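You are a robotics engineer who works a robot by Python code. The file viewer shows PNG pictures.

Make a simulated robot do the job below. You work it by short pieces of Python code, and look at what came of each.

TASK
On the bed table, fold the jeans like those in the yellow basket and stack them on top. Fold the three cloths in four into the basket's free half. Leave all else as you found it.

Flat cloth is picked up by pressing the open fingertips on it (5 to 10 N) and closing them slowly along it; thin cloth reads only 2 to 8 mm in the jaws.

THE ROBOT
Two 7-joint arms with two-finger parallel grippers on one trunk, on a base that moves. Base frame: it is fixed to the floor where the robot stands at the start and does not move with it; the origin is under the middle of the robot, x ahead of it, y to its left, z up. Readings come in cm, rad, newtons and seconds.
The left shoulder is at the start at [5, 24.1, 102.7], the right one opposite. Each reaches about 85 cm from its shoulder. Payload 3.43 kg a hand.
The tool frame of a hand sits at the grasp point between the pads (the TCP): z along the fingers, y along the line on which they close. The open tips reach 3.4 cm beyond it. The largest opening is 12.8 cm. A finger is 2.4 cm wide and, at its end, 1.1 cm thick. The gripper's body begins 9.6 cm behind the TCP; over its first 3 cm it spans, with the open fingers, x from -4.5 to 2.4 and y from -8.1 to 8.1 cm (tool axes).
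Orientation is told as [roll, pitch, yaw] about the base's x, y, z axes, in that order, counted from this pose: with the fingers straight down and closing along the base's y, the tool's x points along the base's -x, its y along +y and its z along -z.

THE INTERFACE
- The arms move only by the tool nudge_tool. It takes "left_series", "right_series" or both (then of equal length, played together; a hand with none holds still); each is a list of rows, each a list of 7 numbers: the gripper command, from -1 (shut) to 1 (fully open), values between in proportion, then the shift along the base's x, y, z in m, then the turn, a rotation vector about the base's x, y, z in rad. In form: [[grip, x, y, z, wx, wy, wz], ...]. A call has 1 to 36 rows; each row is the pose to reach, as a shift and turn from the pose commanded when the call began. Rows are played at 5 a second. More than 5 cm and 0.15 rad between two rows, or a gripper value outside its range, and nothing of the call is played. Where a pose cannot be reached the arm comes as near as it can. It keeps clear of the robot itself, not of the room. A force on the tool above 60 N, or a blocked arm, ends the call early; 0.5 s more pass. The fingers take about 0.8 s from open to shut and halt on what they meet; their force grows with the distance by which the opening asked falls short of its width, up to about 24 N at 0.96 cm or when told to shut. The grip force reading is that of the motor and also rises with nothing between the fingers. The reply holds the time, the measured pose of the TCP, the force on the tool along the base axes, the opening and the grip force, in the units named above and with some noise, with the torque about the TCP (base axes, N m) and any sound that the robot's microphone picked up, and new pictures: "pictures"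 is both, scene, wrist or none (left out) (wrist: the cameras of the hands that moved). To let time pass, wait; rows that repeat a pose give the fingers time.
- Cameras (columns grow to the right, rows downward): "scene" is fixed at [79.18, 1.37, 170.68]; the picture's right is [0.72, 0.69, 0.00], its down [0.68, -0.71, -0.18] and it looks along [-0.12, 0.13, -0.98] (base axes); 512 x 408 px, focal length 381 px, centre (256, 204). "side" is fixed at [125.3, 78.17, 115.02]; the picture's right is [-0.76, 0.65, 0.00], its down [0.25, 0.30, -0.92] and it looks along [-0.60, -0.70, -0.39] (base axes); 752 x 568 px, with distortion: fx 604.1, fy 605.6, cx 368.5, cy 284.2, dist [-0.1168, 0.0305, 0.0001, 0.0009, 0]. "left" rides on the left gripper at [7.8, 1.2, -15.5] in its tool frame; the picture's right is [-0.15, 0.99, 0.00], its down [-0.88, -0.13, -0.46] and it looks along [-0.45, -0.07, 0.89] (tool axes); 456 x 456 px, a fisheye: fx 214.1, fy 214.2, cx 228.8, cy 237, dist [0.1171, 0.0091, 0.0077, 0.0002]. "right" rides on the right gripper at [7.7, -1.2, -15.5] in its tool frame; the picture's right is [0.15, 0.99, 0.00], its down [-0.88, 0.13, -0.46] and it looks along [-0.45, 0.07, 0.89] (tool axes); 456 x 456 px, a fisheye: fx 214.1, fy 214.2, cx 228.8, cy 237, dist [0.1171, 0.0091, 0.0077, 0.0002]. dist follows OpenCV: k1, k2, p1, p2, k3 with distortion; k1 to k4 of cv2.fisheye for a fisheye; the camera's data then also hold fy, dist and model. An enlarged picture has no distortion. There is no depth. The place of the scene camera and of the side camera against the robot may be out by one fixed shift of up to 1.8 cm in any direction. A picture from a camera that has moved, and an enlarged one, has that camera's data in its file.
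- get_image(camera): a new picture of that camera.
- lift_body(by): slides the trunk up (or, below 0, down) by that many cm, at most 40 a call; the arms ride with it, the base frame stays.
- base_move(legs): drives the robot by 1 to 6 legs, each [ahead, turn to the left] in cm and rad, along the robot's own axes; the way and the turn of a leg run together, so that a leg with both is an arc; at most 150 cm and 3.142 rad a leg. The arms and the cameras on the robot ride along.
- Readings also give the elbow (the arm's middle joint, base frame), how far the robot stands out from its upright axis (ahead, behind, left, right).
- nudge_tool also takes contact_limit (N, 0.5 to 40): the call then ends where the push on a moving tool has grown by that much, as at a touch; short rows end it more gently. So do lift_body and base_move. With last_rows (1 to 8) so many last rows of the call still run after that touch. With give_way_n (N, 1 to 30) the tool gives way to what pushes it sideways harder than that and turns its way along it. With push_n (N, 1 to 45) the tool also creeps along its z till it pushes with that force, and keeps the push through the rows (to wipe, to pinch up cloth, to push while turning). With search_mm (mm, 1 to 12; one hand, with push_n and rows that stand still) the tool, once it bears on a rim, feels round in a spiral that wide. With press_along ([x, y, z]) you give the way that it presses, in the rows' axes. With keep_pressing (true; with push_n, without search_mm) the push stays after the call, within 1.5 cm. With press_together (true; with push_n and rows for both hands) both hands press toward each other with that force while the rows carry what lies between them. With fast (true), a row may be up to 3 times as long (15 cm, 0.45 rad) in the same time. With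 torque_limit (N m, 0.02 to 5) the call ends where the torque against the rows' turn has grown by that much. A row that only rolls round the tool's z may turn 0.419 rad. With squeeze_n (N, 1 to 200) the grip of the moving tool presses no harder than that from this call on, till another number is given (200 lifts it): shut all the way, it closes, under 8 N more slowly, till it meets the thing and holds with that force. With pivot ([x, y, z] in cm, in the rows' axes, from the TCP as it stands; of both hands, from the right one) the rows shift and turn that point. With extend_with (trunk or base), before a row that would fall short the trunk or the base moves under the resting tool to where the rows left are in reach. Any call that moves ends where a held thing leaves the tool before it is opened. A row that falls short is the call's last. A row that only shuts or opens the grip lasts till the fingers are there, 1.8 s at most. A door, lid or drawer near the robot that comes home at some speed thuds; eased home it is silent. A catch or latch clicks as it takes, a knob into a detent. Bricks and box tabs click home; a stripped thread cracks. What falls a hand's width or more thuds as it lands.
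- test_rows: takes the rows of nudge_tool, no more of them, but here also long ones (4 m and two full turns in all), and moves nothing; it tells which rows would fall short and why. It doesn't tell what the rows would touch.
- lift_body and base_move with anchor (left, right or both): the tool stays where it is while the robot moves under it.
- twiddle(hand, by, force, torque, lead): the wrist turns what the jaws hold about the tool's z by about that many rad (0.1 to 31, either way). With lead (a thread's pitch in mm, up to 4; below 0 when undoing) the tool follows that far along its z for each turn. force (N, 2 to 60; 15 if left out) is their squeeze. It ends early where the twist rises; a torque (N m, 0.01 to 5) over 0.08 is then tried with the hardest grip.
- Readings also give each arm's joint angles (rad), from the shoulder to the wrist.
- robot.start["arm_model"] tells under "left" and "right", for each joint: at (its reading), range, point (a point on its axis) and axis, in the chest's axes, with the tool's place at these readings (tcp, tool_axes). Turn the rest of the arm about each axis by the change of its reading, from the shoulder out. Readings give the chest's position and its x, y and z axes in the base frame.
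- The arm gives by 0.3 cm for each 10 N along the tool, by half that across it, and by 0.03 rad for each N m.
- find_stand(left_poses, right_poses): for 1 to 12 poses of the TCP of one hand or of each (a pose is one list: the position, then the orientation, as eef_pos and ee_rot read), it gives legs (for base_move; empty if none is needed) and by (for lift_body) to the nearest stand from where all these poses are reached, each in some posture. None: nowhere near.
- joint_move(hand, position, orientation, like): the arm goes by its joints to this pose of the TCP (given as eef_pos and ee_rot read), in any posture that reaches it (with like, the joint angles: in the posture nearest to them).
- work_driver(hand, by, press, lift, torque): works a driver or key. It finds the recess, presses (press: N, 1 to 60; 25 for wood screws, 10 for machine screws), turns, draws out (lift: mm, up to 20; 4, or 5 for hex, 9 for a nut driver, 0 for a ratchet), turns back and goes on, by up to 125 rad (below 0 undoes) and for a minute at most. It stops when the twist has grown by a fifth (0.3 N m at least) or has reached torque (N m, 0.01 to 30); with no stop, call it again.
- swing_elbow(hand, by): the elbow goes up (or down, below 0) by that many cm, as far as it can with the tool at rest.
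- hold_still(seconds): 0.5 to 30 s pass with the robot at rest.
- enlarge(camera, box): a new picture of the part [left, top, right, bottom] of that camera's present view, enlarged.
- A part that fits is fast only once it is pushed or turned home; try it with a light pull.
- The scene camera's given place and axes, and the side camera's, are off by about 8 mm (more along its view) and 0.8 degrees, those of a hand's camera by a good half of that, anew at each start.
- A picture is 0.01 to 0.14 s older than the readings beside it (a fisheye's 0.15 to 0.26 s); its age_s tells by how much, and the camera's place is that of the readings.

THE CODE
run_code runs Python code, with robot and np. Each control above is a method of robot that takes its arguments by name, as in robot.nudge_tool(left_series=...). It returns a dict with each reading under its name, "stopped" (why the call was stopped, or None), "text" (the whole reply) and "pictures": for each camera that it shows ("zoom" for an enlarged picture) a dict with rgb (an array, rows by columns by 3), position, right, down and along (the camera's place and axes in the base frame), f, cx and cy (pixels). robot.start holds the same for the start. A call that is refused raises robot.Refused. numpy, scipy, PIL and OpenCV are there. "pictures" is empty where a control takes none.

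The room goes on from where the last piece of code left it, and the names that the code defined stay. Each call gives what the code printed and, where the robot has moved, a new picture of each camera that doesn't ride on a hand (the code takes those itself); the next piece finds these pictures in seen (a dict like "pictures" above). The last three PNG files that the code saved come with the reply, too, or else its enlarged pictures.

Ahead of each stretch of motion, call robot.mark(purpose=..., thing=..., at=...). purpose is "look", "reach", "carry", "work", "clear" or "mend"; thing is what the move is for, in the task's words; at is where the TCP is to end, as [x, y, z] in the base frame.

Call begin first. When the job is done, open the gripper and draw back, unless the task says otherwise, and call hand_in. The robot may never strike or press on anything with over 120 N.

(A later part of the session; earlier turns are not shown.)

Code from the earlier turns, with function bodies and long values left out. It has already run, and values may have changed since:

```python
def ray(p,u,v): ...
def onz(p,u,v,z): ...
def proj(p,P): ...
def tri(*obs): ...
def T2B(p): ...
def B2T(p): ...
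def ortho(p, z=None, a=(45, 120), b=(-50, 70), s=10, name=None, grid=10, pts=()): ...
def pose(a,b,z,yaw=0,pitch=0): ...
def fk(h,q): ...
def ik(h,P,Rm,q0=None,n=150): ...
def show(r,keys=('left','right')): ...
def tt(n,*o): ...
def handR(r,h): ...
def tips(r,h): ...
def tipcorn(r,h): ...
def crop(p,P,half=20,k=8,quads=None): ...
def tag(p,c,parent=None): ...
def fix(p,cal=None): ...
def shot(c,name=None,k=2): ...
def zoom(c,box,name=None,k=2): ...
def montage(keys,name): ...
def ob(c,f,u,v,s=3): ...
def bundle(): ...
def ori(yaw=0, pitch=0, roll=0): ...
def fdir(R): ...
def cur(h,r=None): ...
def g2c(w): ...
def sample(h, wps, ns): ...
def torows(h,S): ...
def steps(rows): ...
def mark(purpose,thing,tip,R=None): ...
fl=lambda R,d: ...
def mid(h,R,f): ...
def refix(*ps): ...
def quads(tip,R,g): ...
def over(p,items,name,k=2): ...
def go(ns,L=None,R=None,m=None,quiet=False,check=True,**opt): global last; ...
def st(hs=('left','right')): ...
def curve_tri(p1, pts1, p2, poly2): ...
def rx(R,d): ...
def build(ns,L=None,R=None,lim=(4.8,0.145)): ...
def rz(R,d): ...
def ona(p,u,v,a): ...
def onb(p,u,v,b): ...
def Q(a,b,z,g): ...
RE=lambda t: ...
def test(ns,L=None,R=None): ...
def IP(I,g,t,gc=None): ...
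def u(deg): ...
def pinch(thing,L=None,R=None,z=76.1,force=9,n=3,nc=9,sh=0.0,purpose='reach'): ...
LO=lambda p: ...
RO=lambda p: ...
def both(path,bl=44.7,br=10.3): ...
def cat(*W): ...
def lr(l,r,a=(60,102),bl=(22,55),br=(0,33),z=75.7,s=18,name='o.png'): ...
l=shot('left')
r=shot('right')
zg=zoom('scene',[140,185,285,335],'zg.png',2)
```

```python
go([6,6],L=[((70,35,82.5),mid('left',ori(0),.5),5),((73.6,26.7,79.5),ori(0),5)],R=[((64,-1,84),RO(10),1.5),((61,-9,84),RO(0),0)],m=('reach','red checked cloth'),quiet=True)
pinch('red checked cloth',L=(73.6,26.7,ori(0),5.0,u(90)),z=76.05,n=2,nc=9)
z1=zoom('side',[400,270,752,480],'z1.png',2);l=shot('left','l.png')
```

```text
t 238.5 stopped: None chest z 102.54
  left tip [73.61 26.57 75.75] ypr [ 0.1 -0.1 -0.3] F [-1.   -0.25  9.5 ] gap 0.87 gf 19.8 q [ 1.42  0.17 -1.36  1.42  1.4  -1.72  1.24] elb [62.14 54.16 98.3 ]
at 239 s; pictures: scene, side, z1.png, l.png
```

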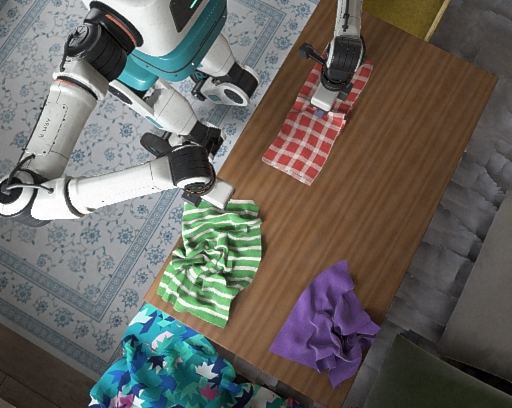

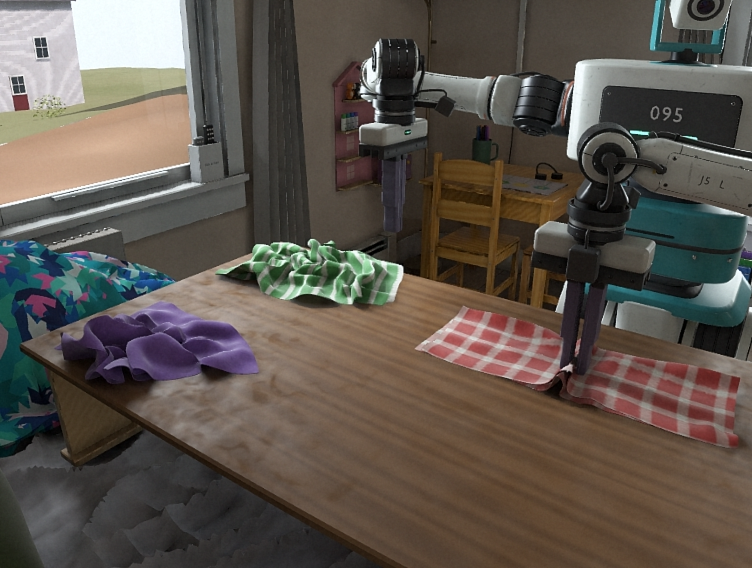

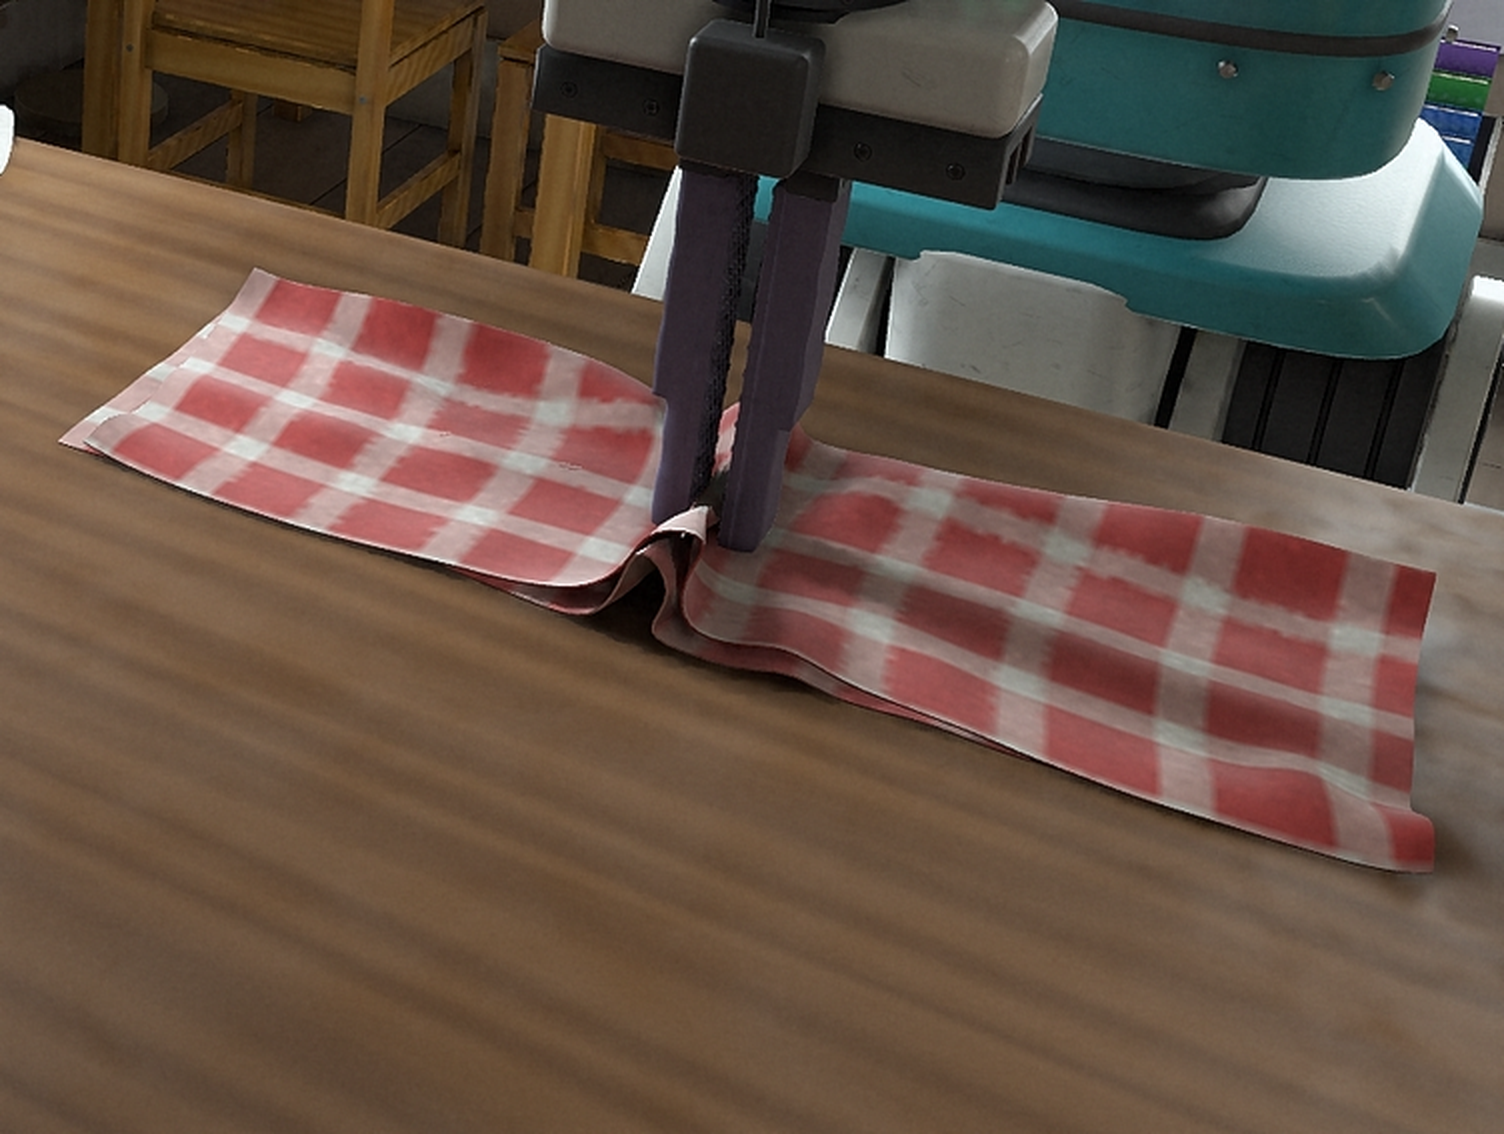

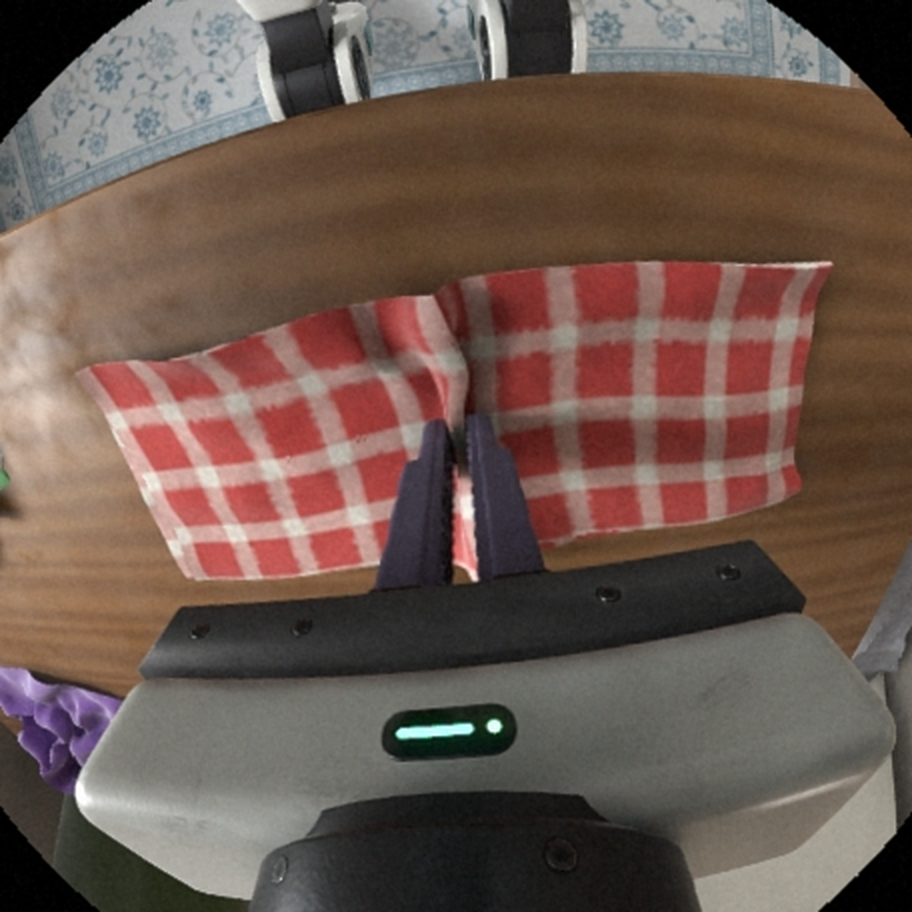

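```python
go([3,5],L=[((73.6,26.7,80),ori(0),0),((73.6,27.5,96.5),ori(3),0)],m=('work','red checked cloth'))
z1=zoom('side',[480,170,752,420],'z1.png',2);l=shot('left','l.png');r=shot('right','r.png')
```

```text
t 240.6 stopped: None chest z 102.7
  left tip [73.6  27.62 96.18] ypr [2.8 0.1 0.4] F [-0.28 -0.65  1.  ] gap 0.29 gf 6.0 q [ 1.98  0.13 -1.51  1.2   1.91 -1.83  1.2 ] elb [ 59.96  52.99 115.1 ]
at 242 s; pictures: scene, side, z1.png, l.png, r.png
```

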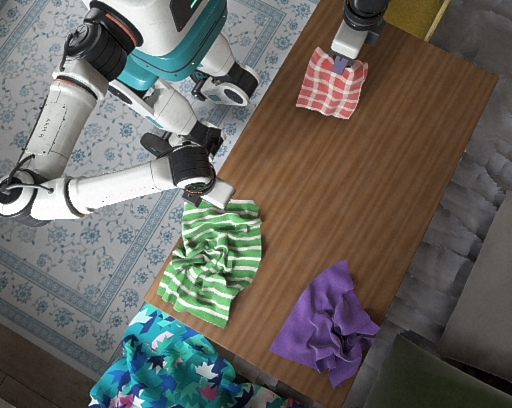

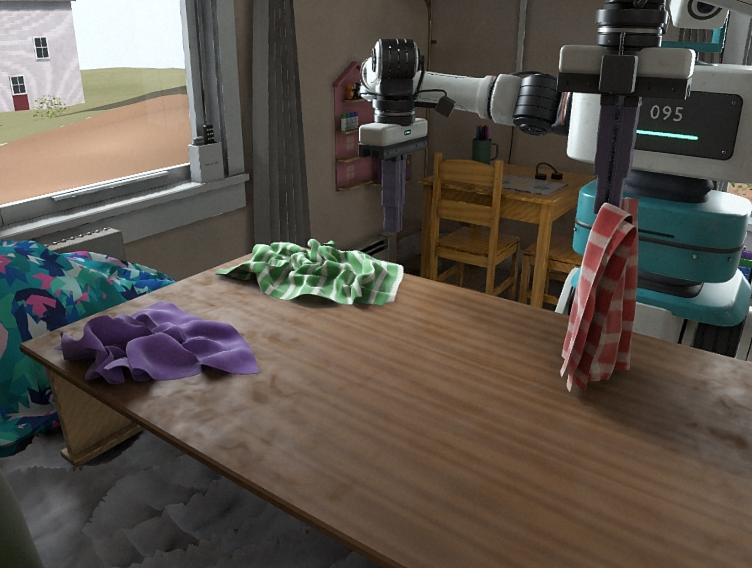

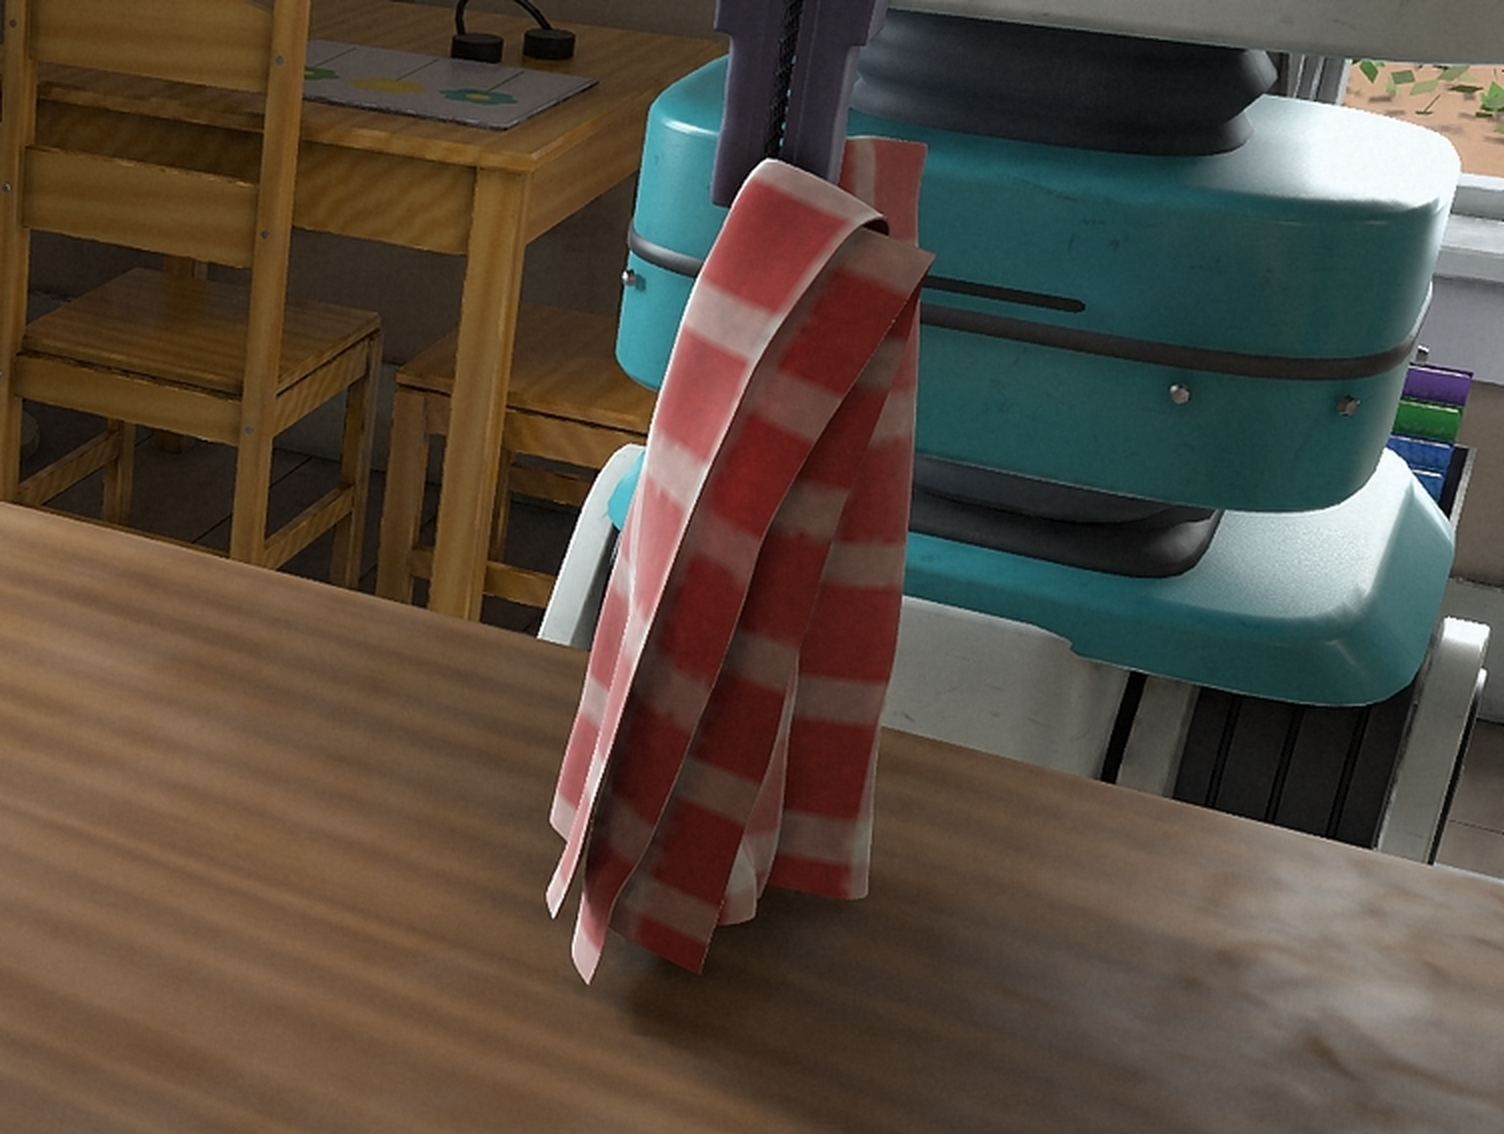

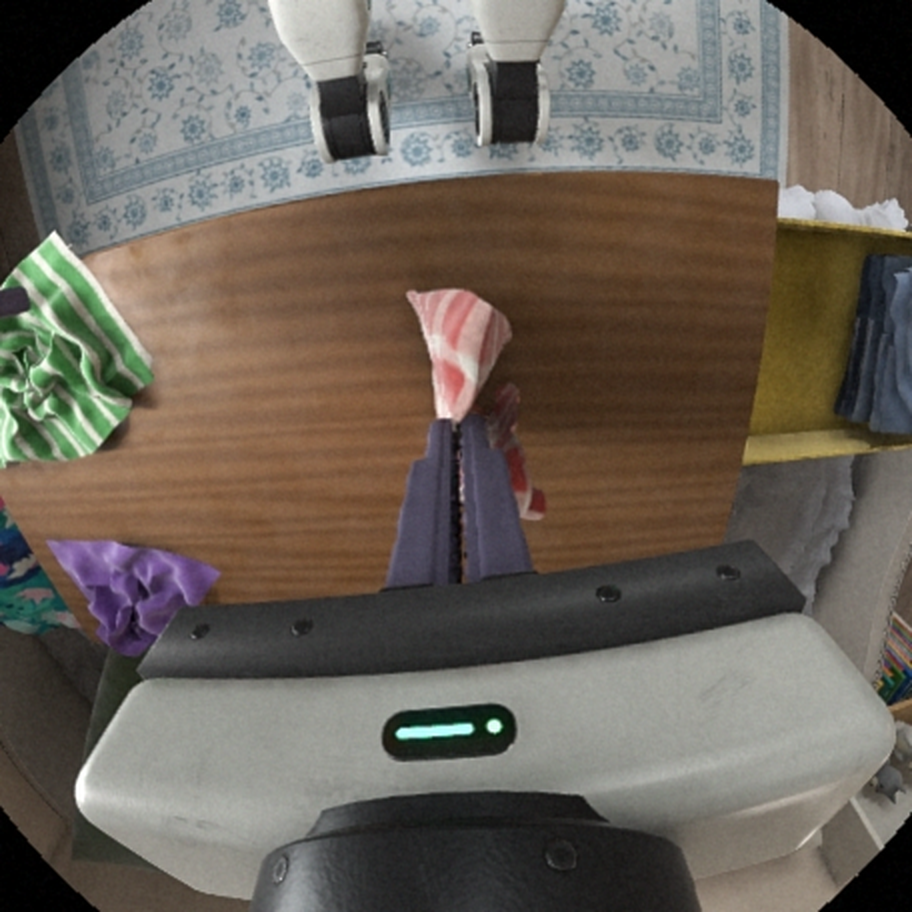

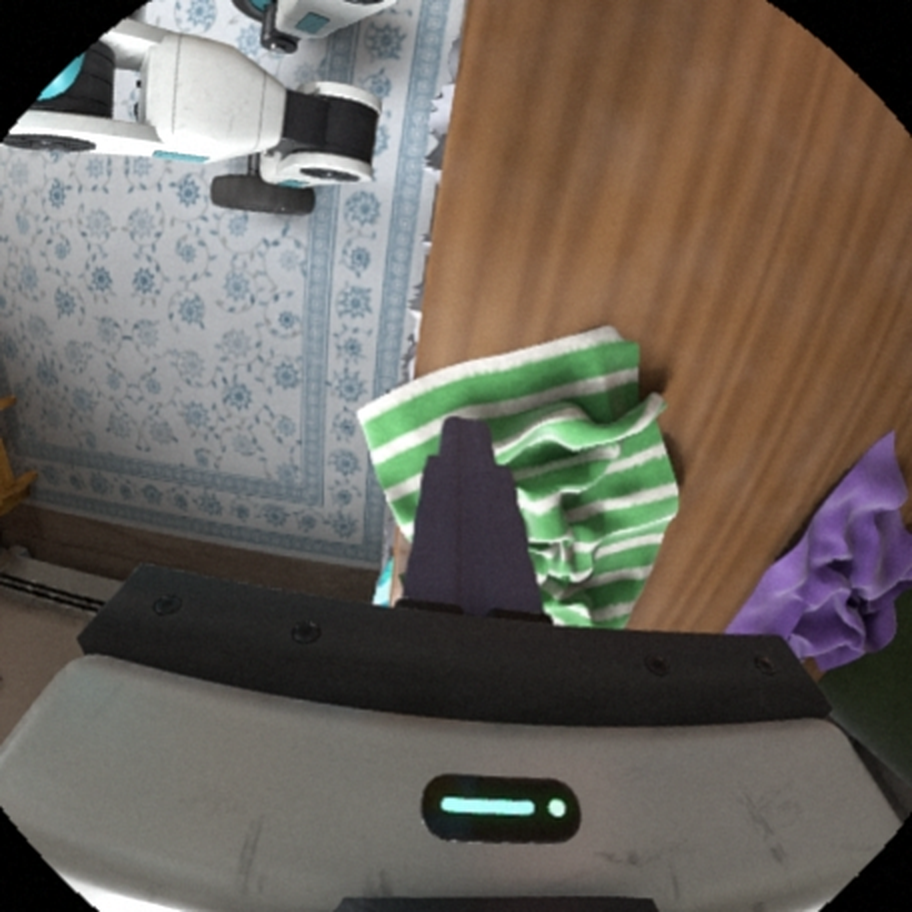

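```python
go([8,8,4],L=[((79,48,97),ori(48),0),((84.5,71.5,96),LO(5),0),((85,72.5,86),LO(6),0)],m=('carry','red checked cloth'))
l=shot('left','l.png'); ortho(l,z=62,a=(55,100),b=(55,110),s=16,grid=5,name='o.png'); ortho(l,z=70.3,a=(55,100),b=(55,110),s=16,grid=5,name='o2.png')
```

```text
t 247.5 stopped: None chest z 102.6
  left tip [84.98 72.5  85.95] ypr [90.4 -0.1 -6.2] F [ 1.71 -0.56  0.7 ] gap 0.29 gf 6.1 q [ 1.87  0.88 -1.77  0.98  1.7  -1.6   1.69] elb [ 52.36  73.76 108.5 ]
at 248 s; pictures: scene, side, l.png, o.png, o2.png
```

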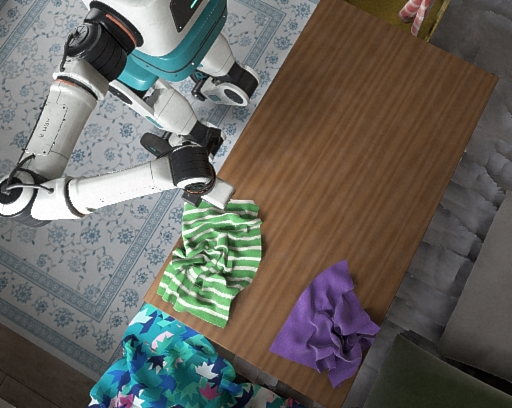

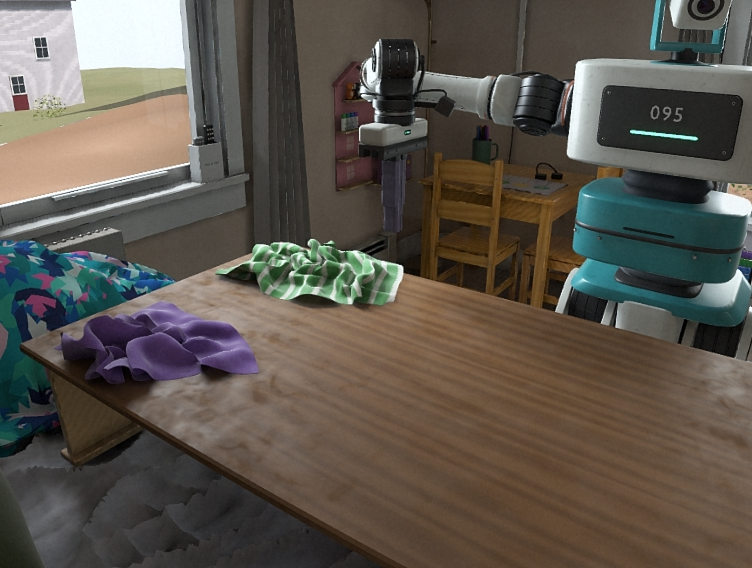

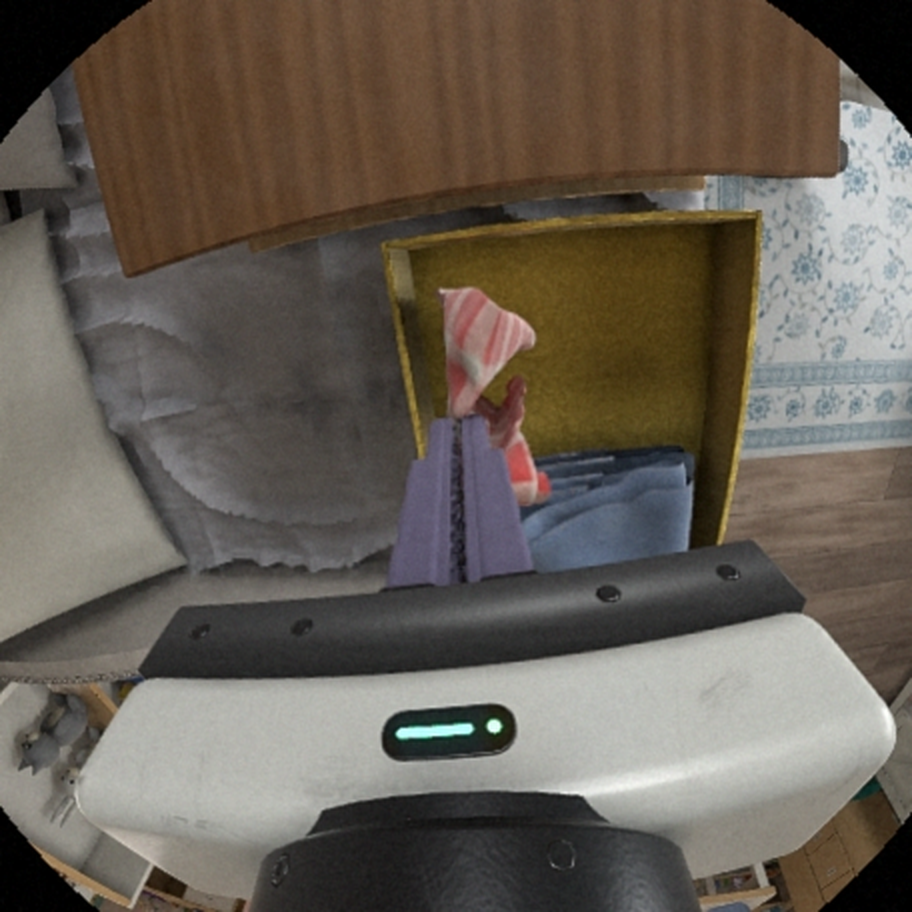

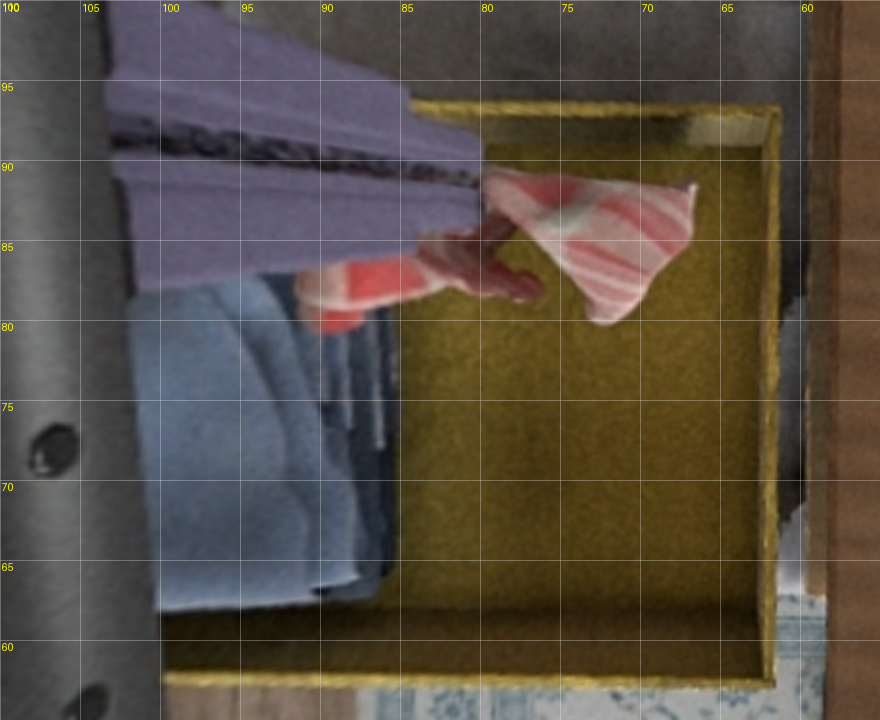

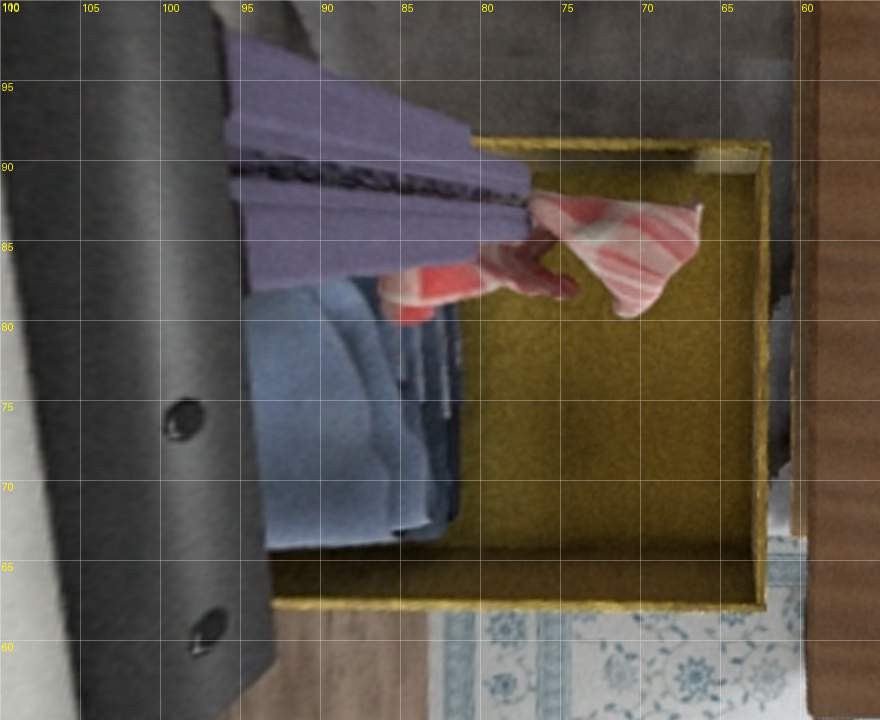

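```python
go([3,2,6,6],L=[((89,72.7,83),LO(10),0),((87,72.7,79.5),LO(11),0),((77.5,72.7,70),LO(14),0),((67.8,72.7,63.6),LO(16),0)],m=('carry','red checked cloth'))
l=shot('left','l.png'); ortho(l,z=62.5,a=(55,100),b=(55,95),s=18,grid=5,name='o.png')
```

```text
t 252.7 stopped: None chest z 102.56
  left tip [68.   72.65 63.97] ypr [ 89.9   0.1 -16.3] F [ 2.75 -0.94  7.6 ] gap 0.35 gf 23.2 q [ 1.48  1.55 -1.9   1.93  1.26 -0.92  2.07] elb [ 34.59  82.35 101.7 ]
at 253 s; pictures: scene, side, l.png, o.png
```

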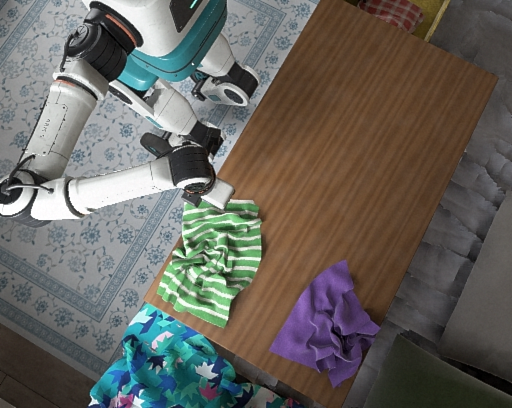

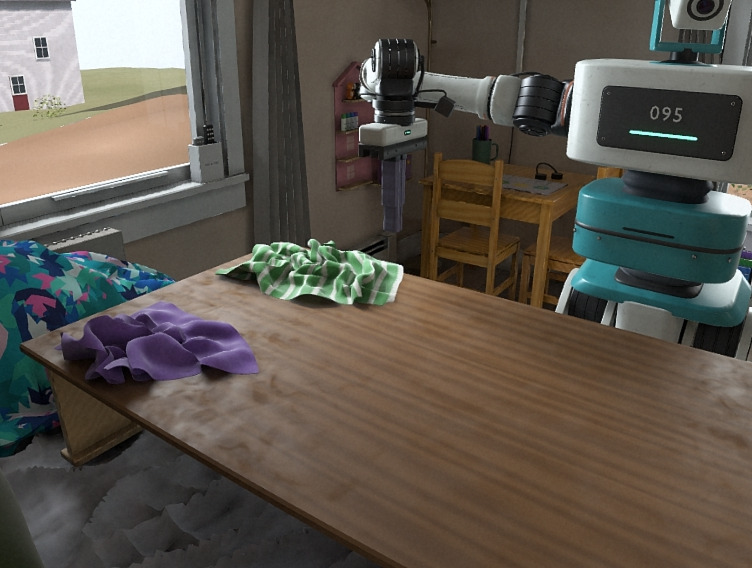

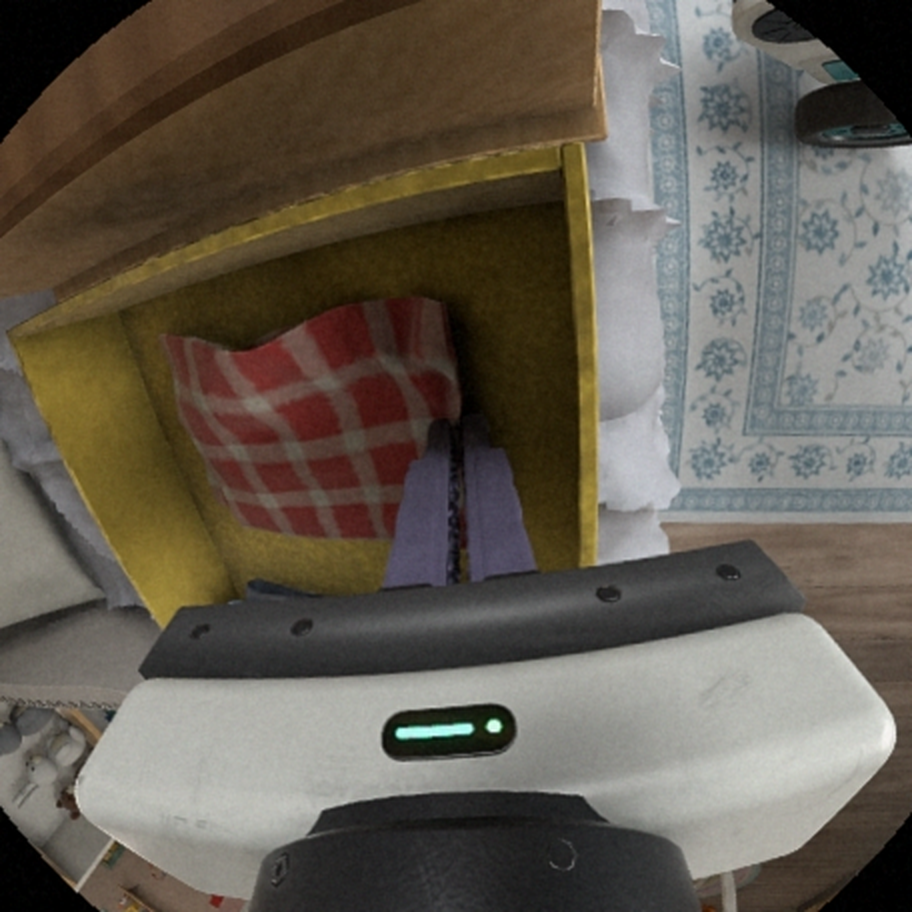

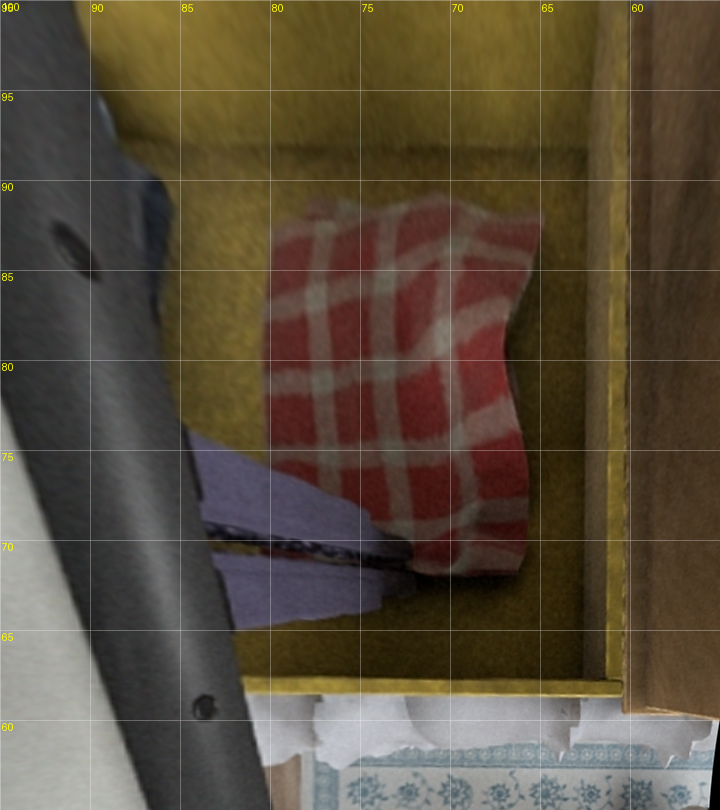

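```python
go([1,3],L=[((67.2,72.7,64.4),LO(15),0),((68.4,72.7,64.9),LO(15),2.8)],m=('carry','red checked cloth'),quiet=True)
go([2,4],L=[((67.4,72.7,68.5),LO(13),3),((70,71.5,82),LO(3),4)],m=('clear','red checked cloth'))
l=shot('left','l.png'); zl=zoom('left',[100,90,300,290],'zl.png',2); zs=zoom('scene',[330,0,460,70],'z1.png',2)
```

```text
t 256.1 stopped: None chest z 102.66
  left tip [70.   71.57 81.95] ypr [89.8  0.1 -3. ] F [ 1.68 -1.07 -0.1 ] gap 4.03 gf 0.0 q [ 1.84  1.36 -1.68  1.73  1.63 -1.66  1.96] elb [ 40.4   81.21 104.7 ]
at 256 s; pictures: scene, side, l.png, zl.png, z1.png
```

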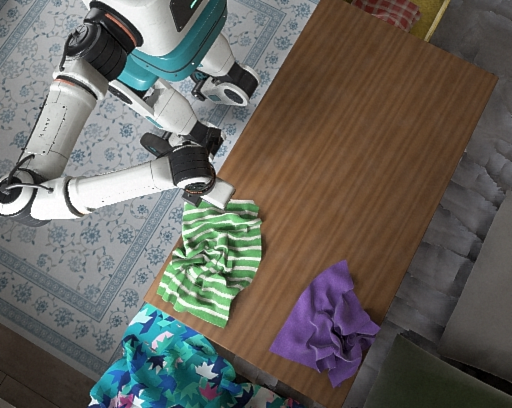

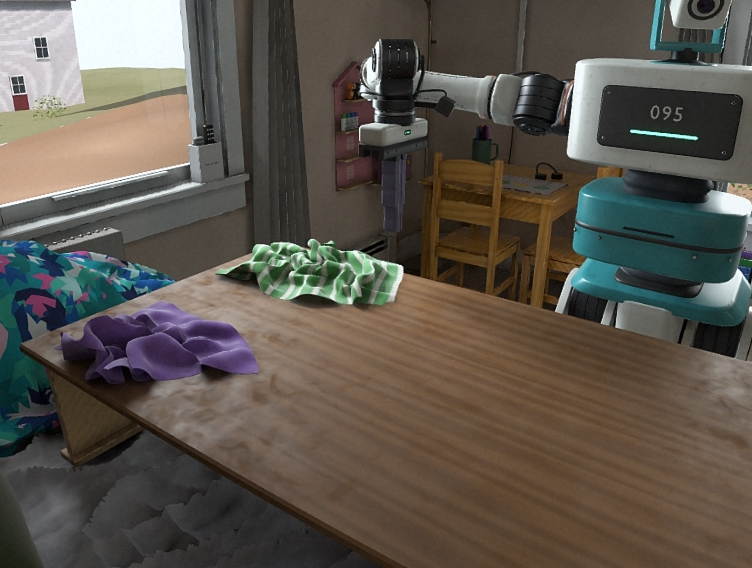

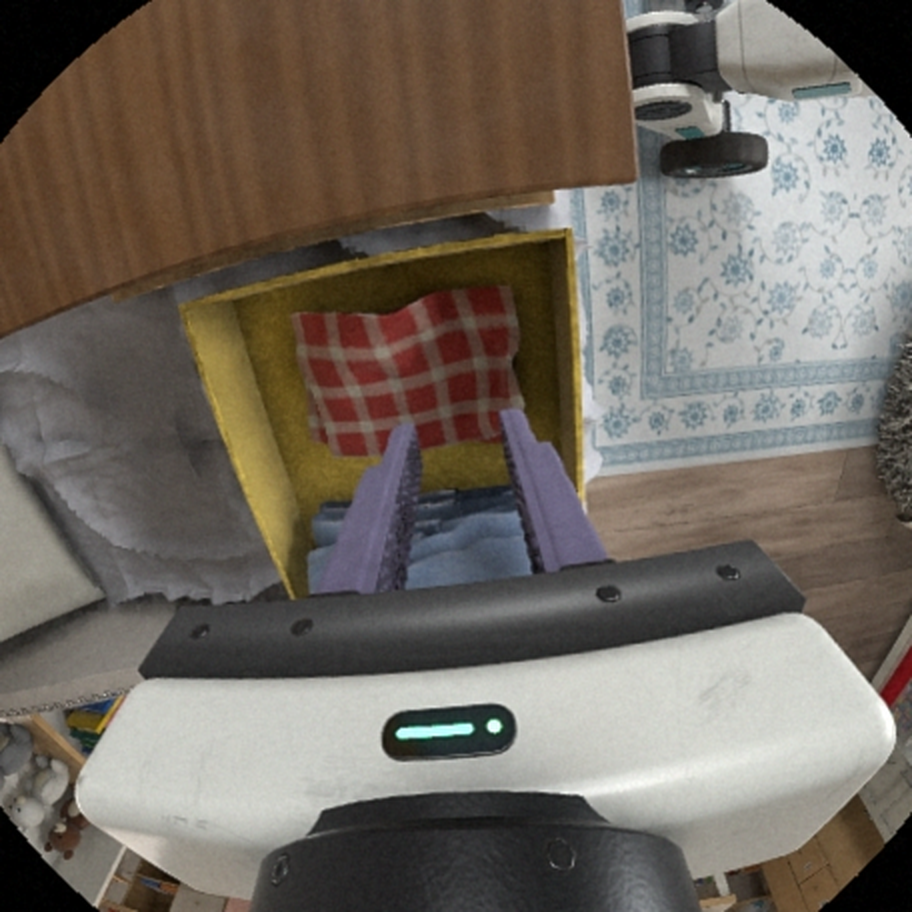

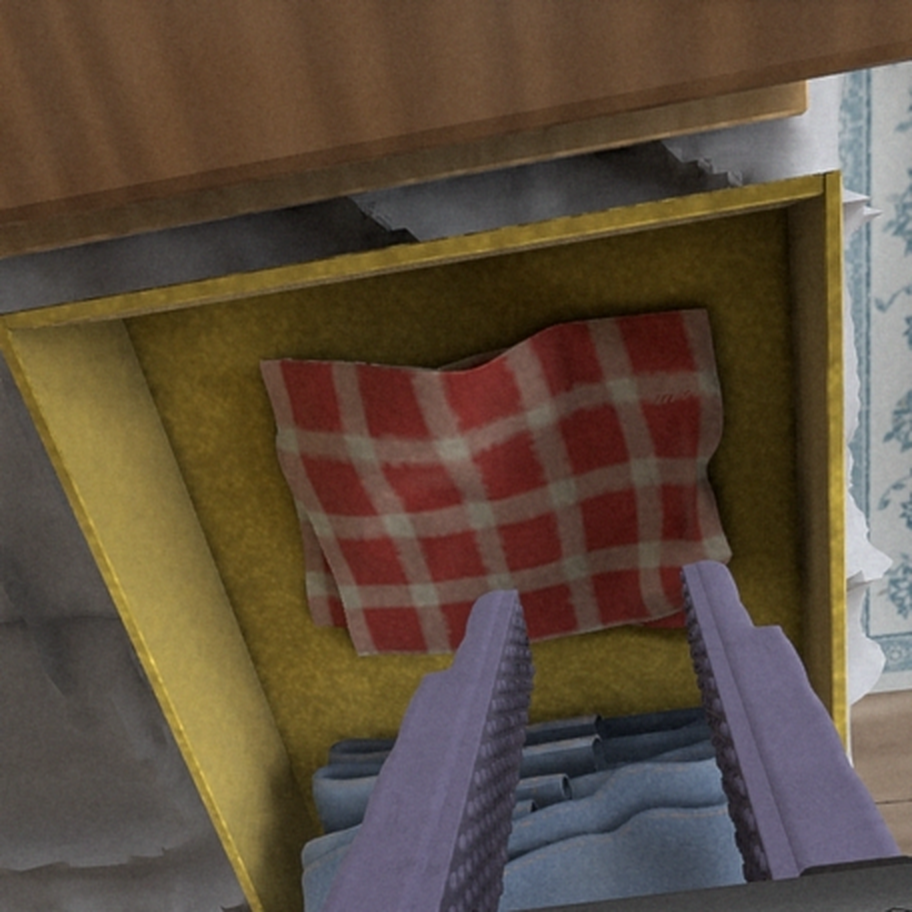

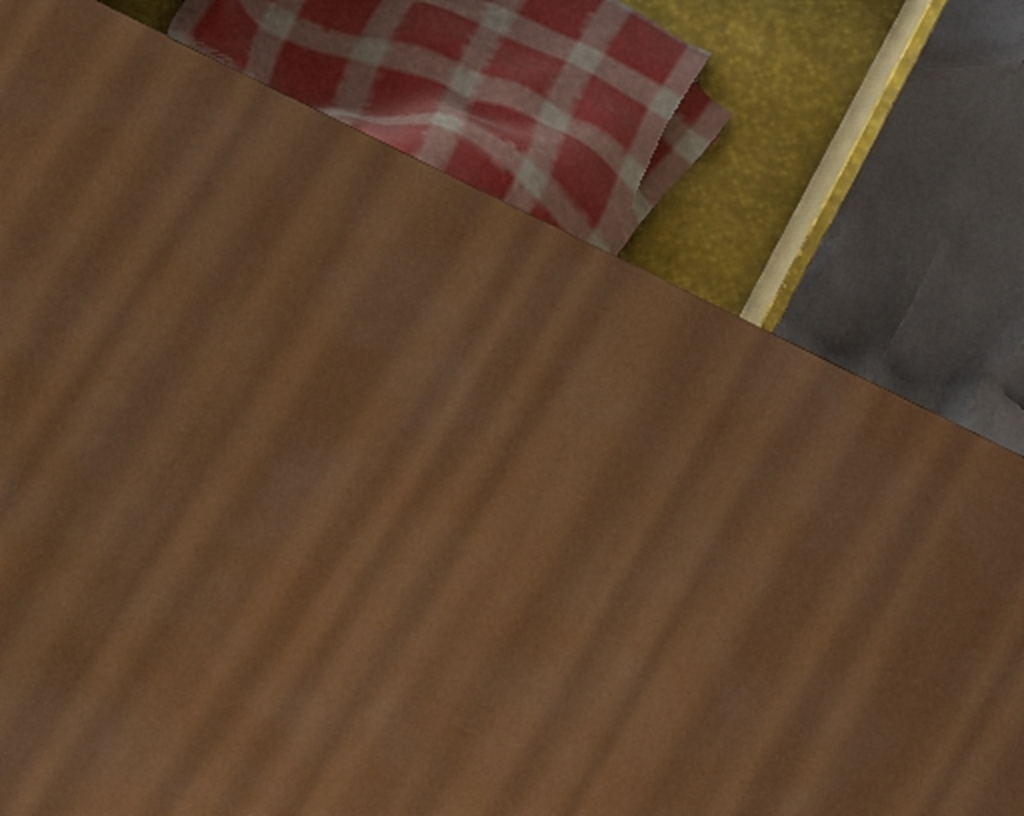

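```python
test([3,4,8],R=[((60.5,-9.8,76.1),RO(0),0),((68,-2,75.8),RO(0),0),((73,33.5,75.8),ori(-75),0)])
go([4],R=[((60.5,-9.8,76.05),RO(0),0)],m=('reach','green striped cloth'),quiet=True)
go([3,6,7,9],R=[(None,None,0),((68,-3,76.05),RO(0),0),((72.5,13,76.05),ori(-84),0),((73,33.5,76.05),ori(-75),0)],m=('carry','green striped cloth'),push_n=5,press_along=[0,0,-1])
z1=zoom('side',[300,230,752,480],'z1.png',2); r=shot('right','r.png')
```

```text
[15] every row is in reach
t 262.8 stopped: None chest z 102.66
  right tip [73.02 33.46 75.68] ypr [-75.    0.1   0. ] F [-0.9  -1.42  6.3 ] gap 0.0 gf 18.9 q [ 1.66 -0.04 -1.7   1.23 -1.45  1.48 -0.59] elb [ 61.42   5.9  105.11]
at 263 s; pictures: scene, side, z1.png, r.png
```

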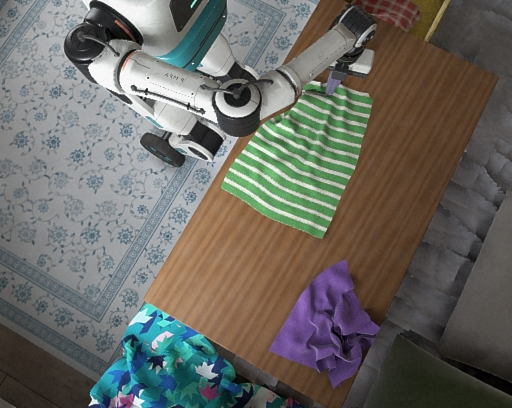

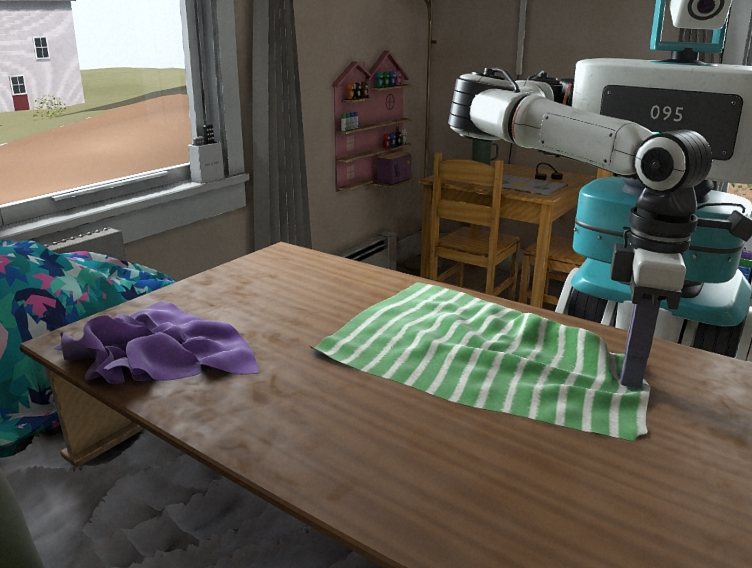

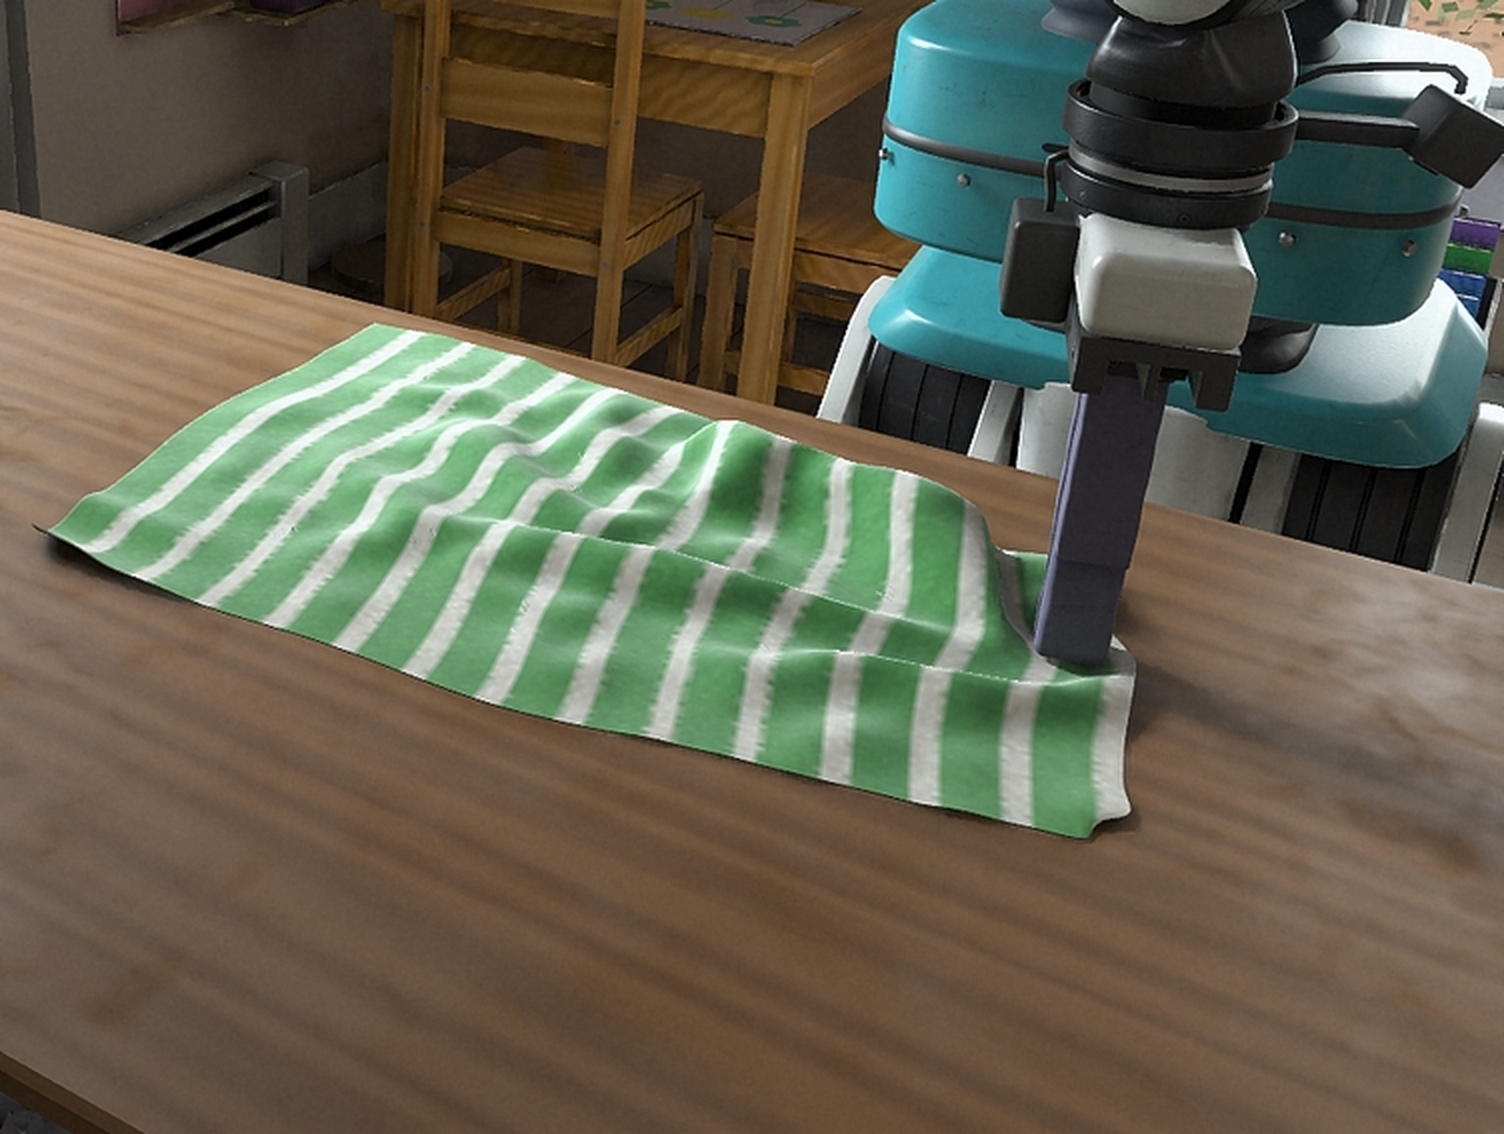

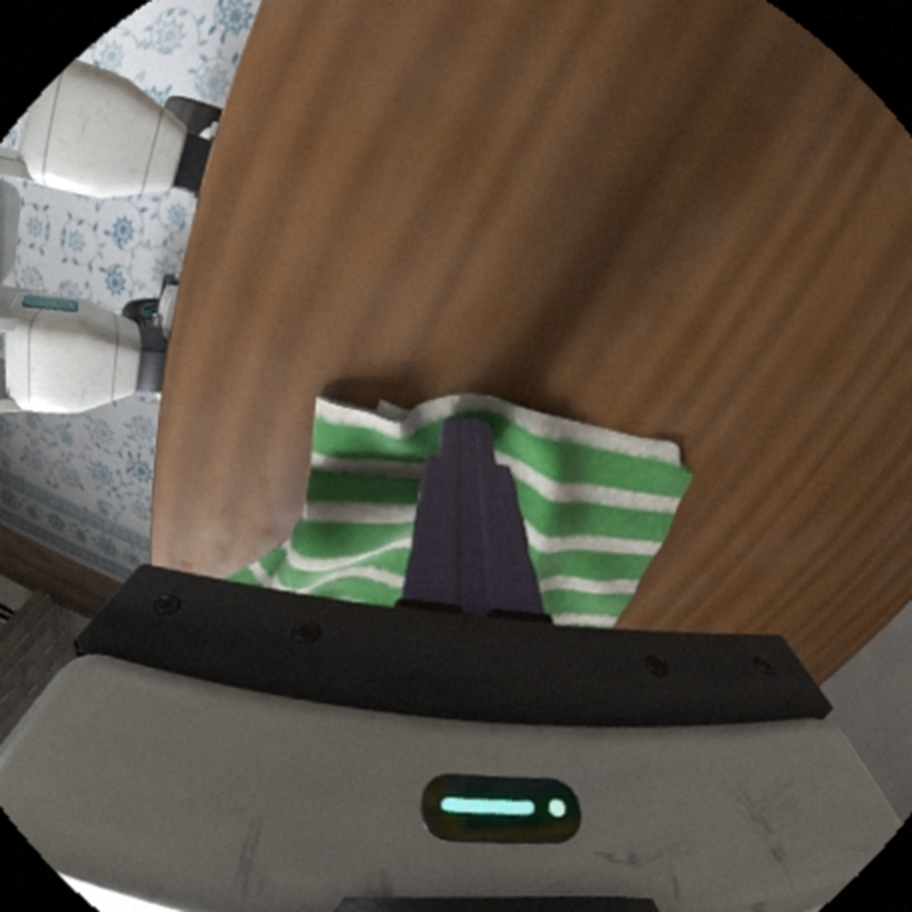

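```python
go([2,10],L=[((70,70,83),LO(2),4),((75,39,83),LO(0),4)],R=[((73,32,81),ori(-76),1),((75,-1,83),RO(0),4)],m=('reach','green striped cloth'))
l=shot('left');r=shot('right');lr(l,r,a=(55,95),bl=(12,45),br=(-10,23)); zl=zoom('left',[130,90,330,250],'zl.png',2); z1=zoom('side',[520,300,700,460],'z1.png',1.5)
```

```text
t 265.9 stopped: None chest z 102.55
  left tip [74.99 39.03 82.93] ypr [90.4  0.2  0.1] F [-0.23 -0.46  2.2 ] gap 4.03 gf 0.1 q [ 1.8   0.51 -1.66  1.57  1.77 -1.6   2.65] elb [ 59.08  64.4  108.7 ]
  right tip [75.02 -1.07 82.87] ypr [-89.9  -0.5   0.3] F [-2.48  1.18  0.4 ] gap 4.0 gf 0.2 q [ 1.8   0.87 -1.67  1.61 -1.41  1.64 -0.85] elb [ 51.07 -19.59 107.3 ]
at 266 s; pictures: scene, side, o.png, zl.png, z1.png
```

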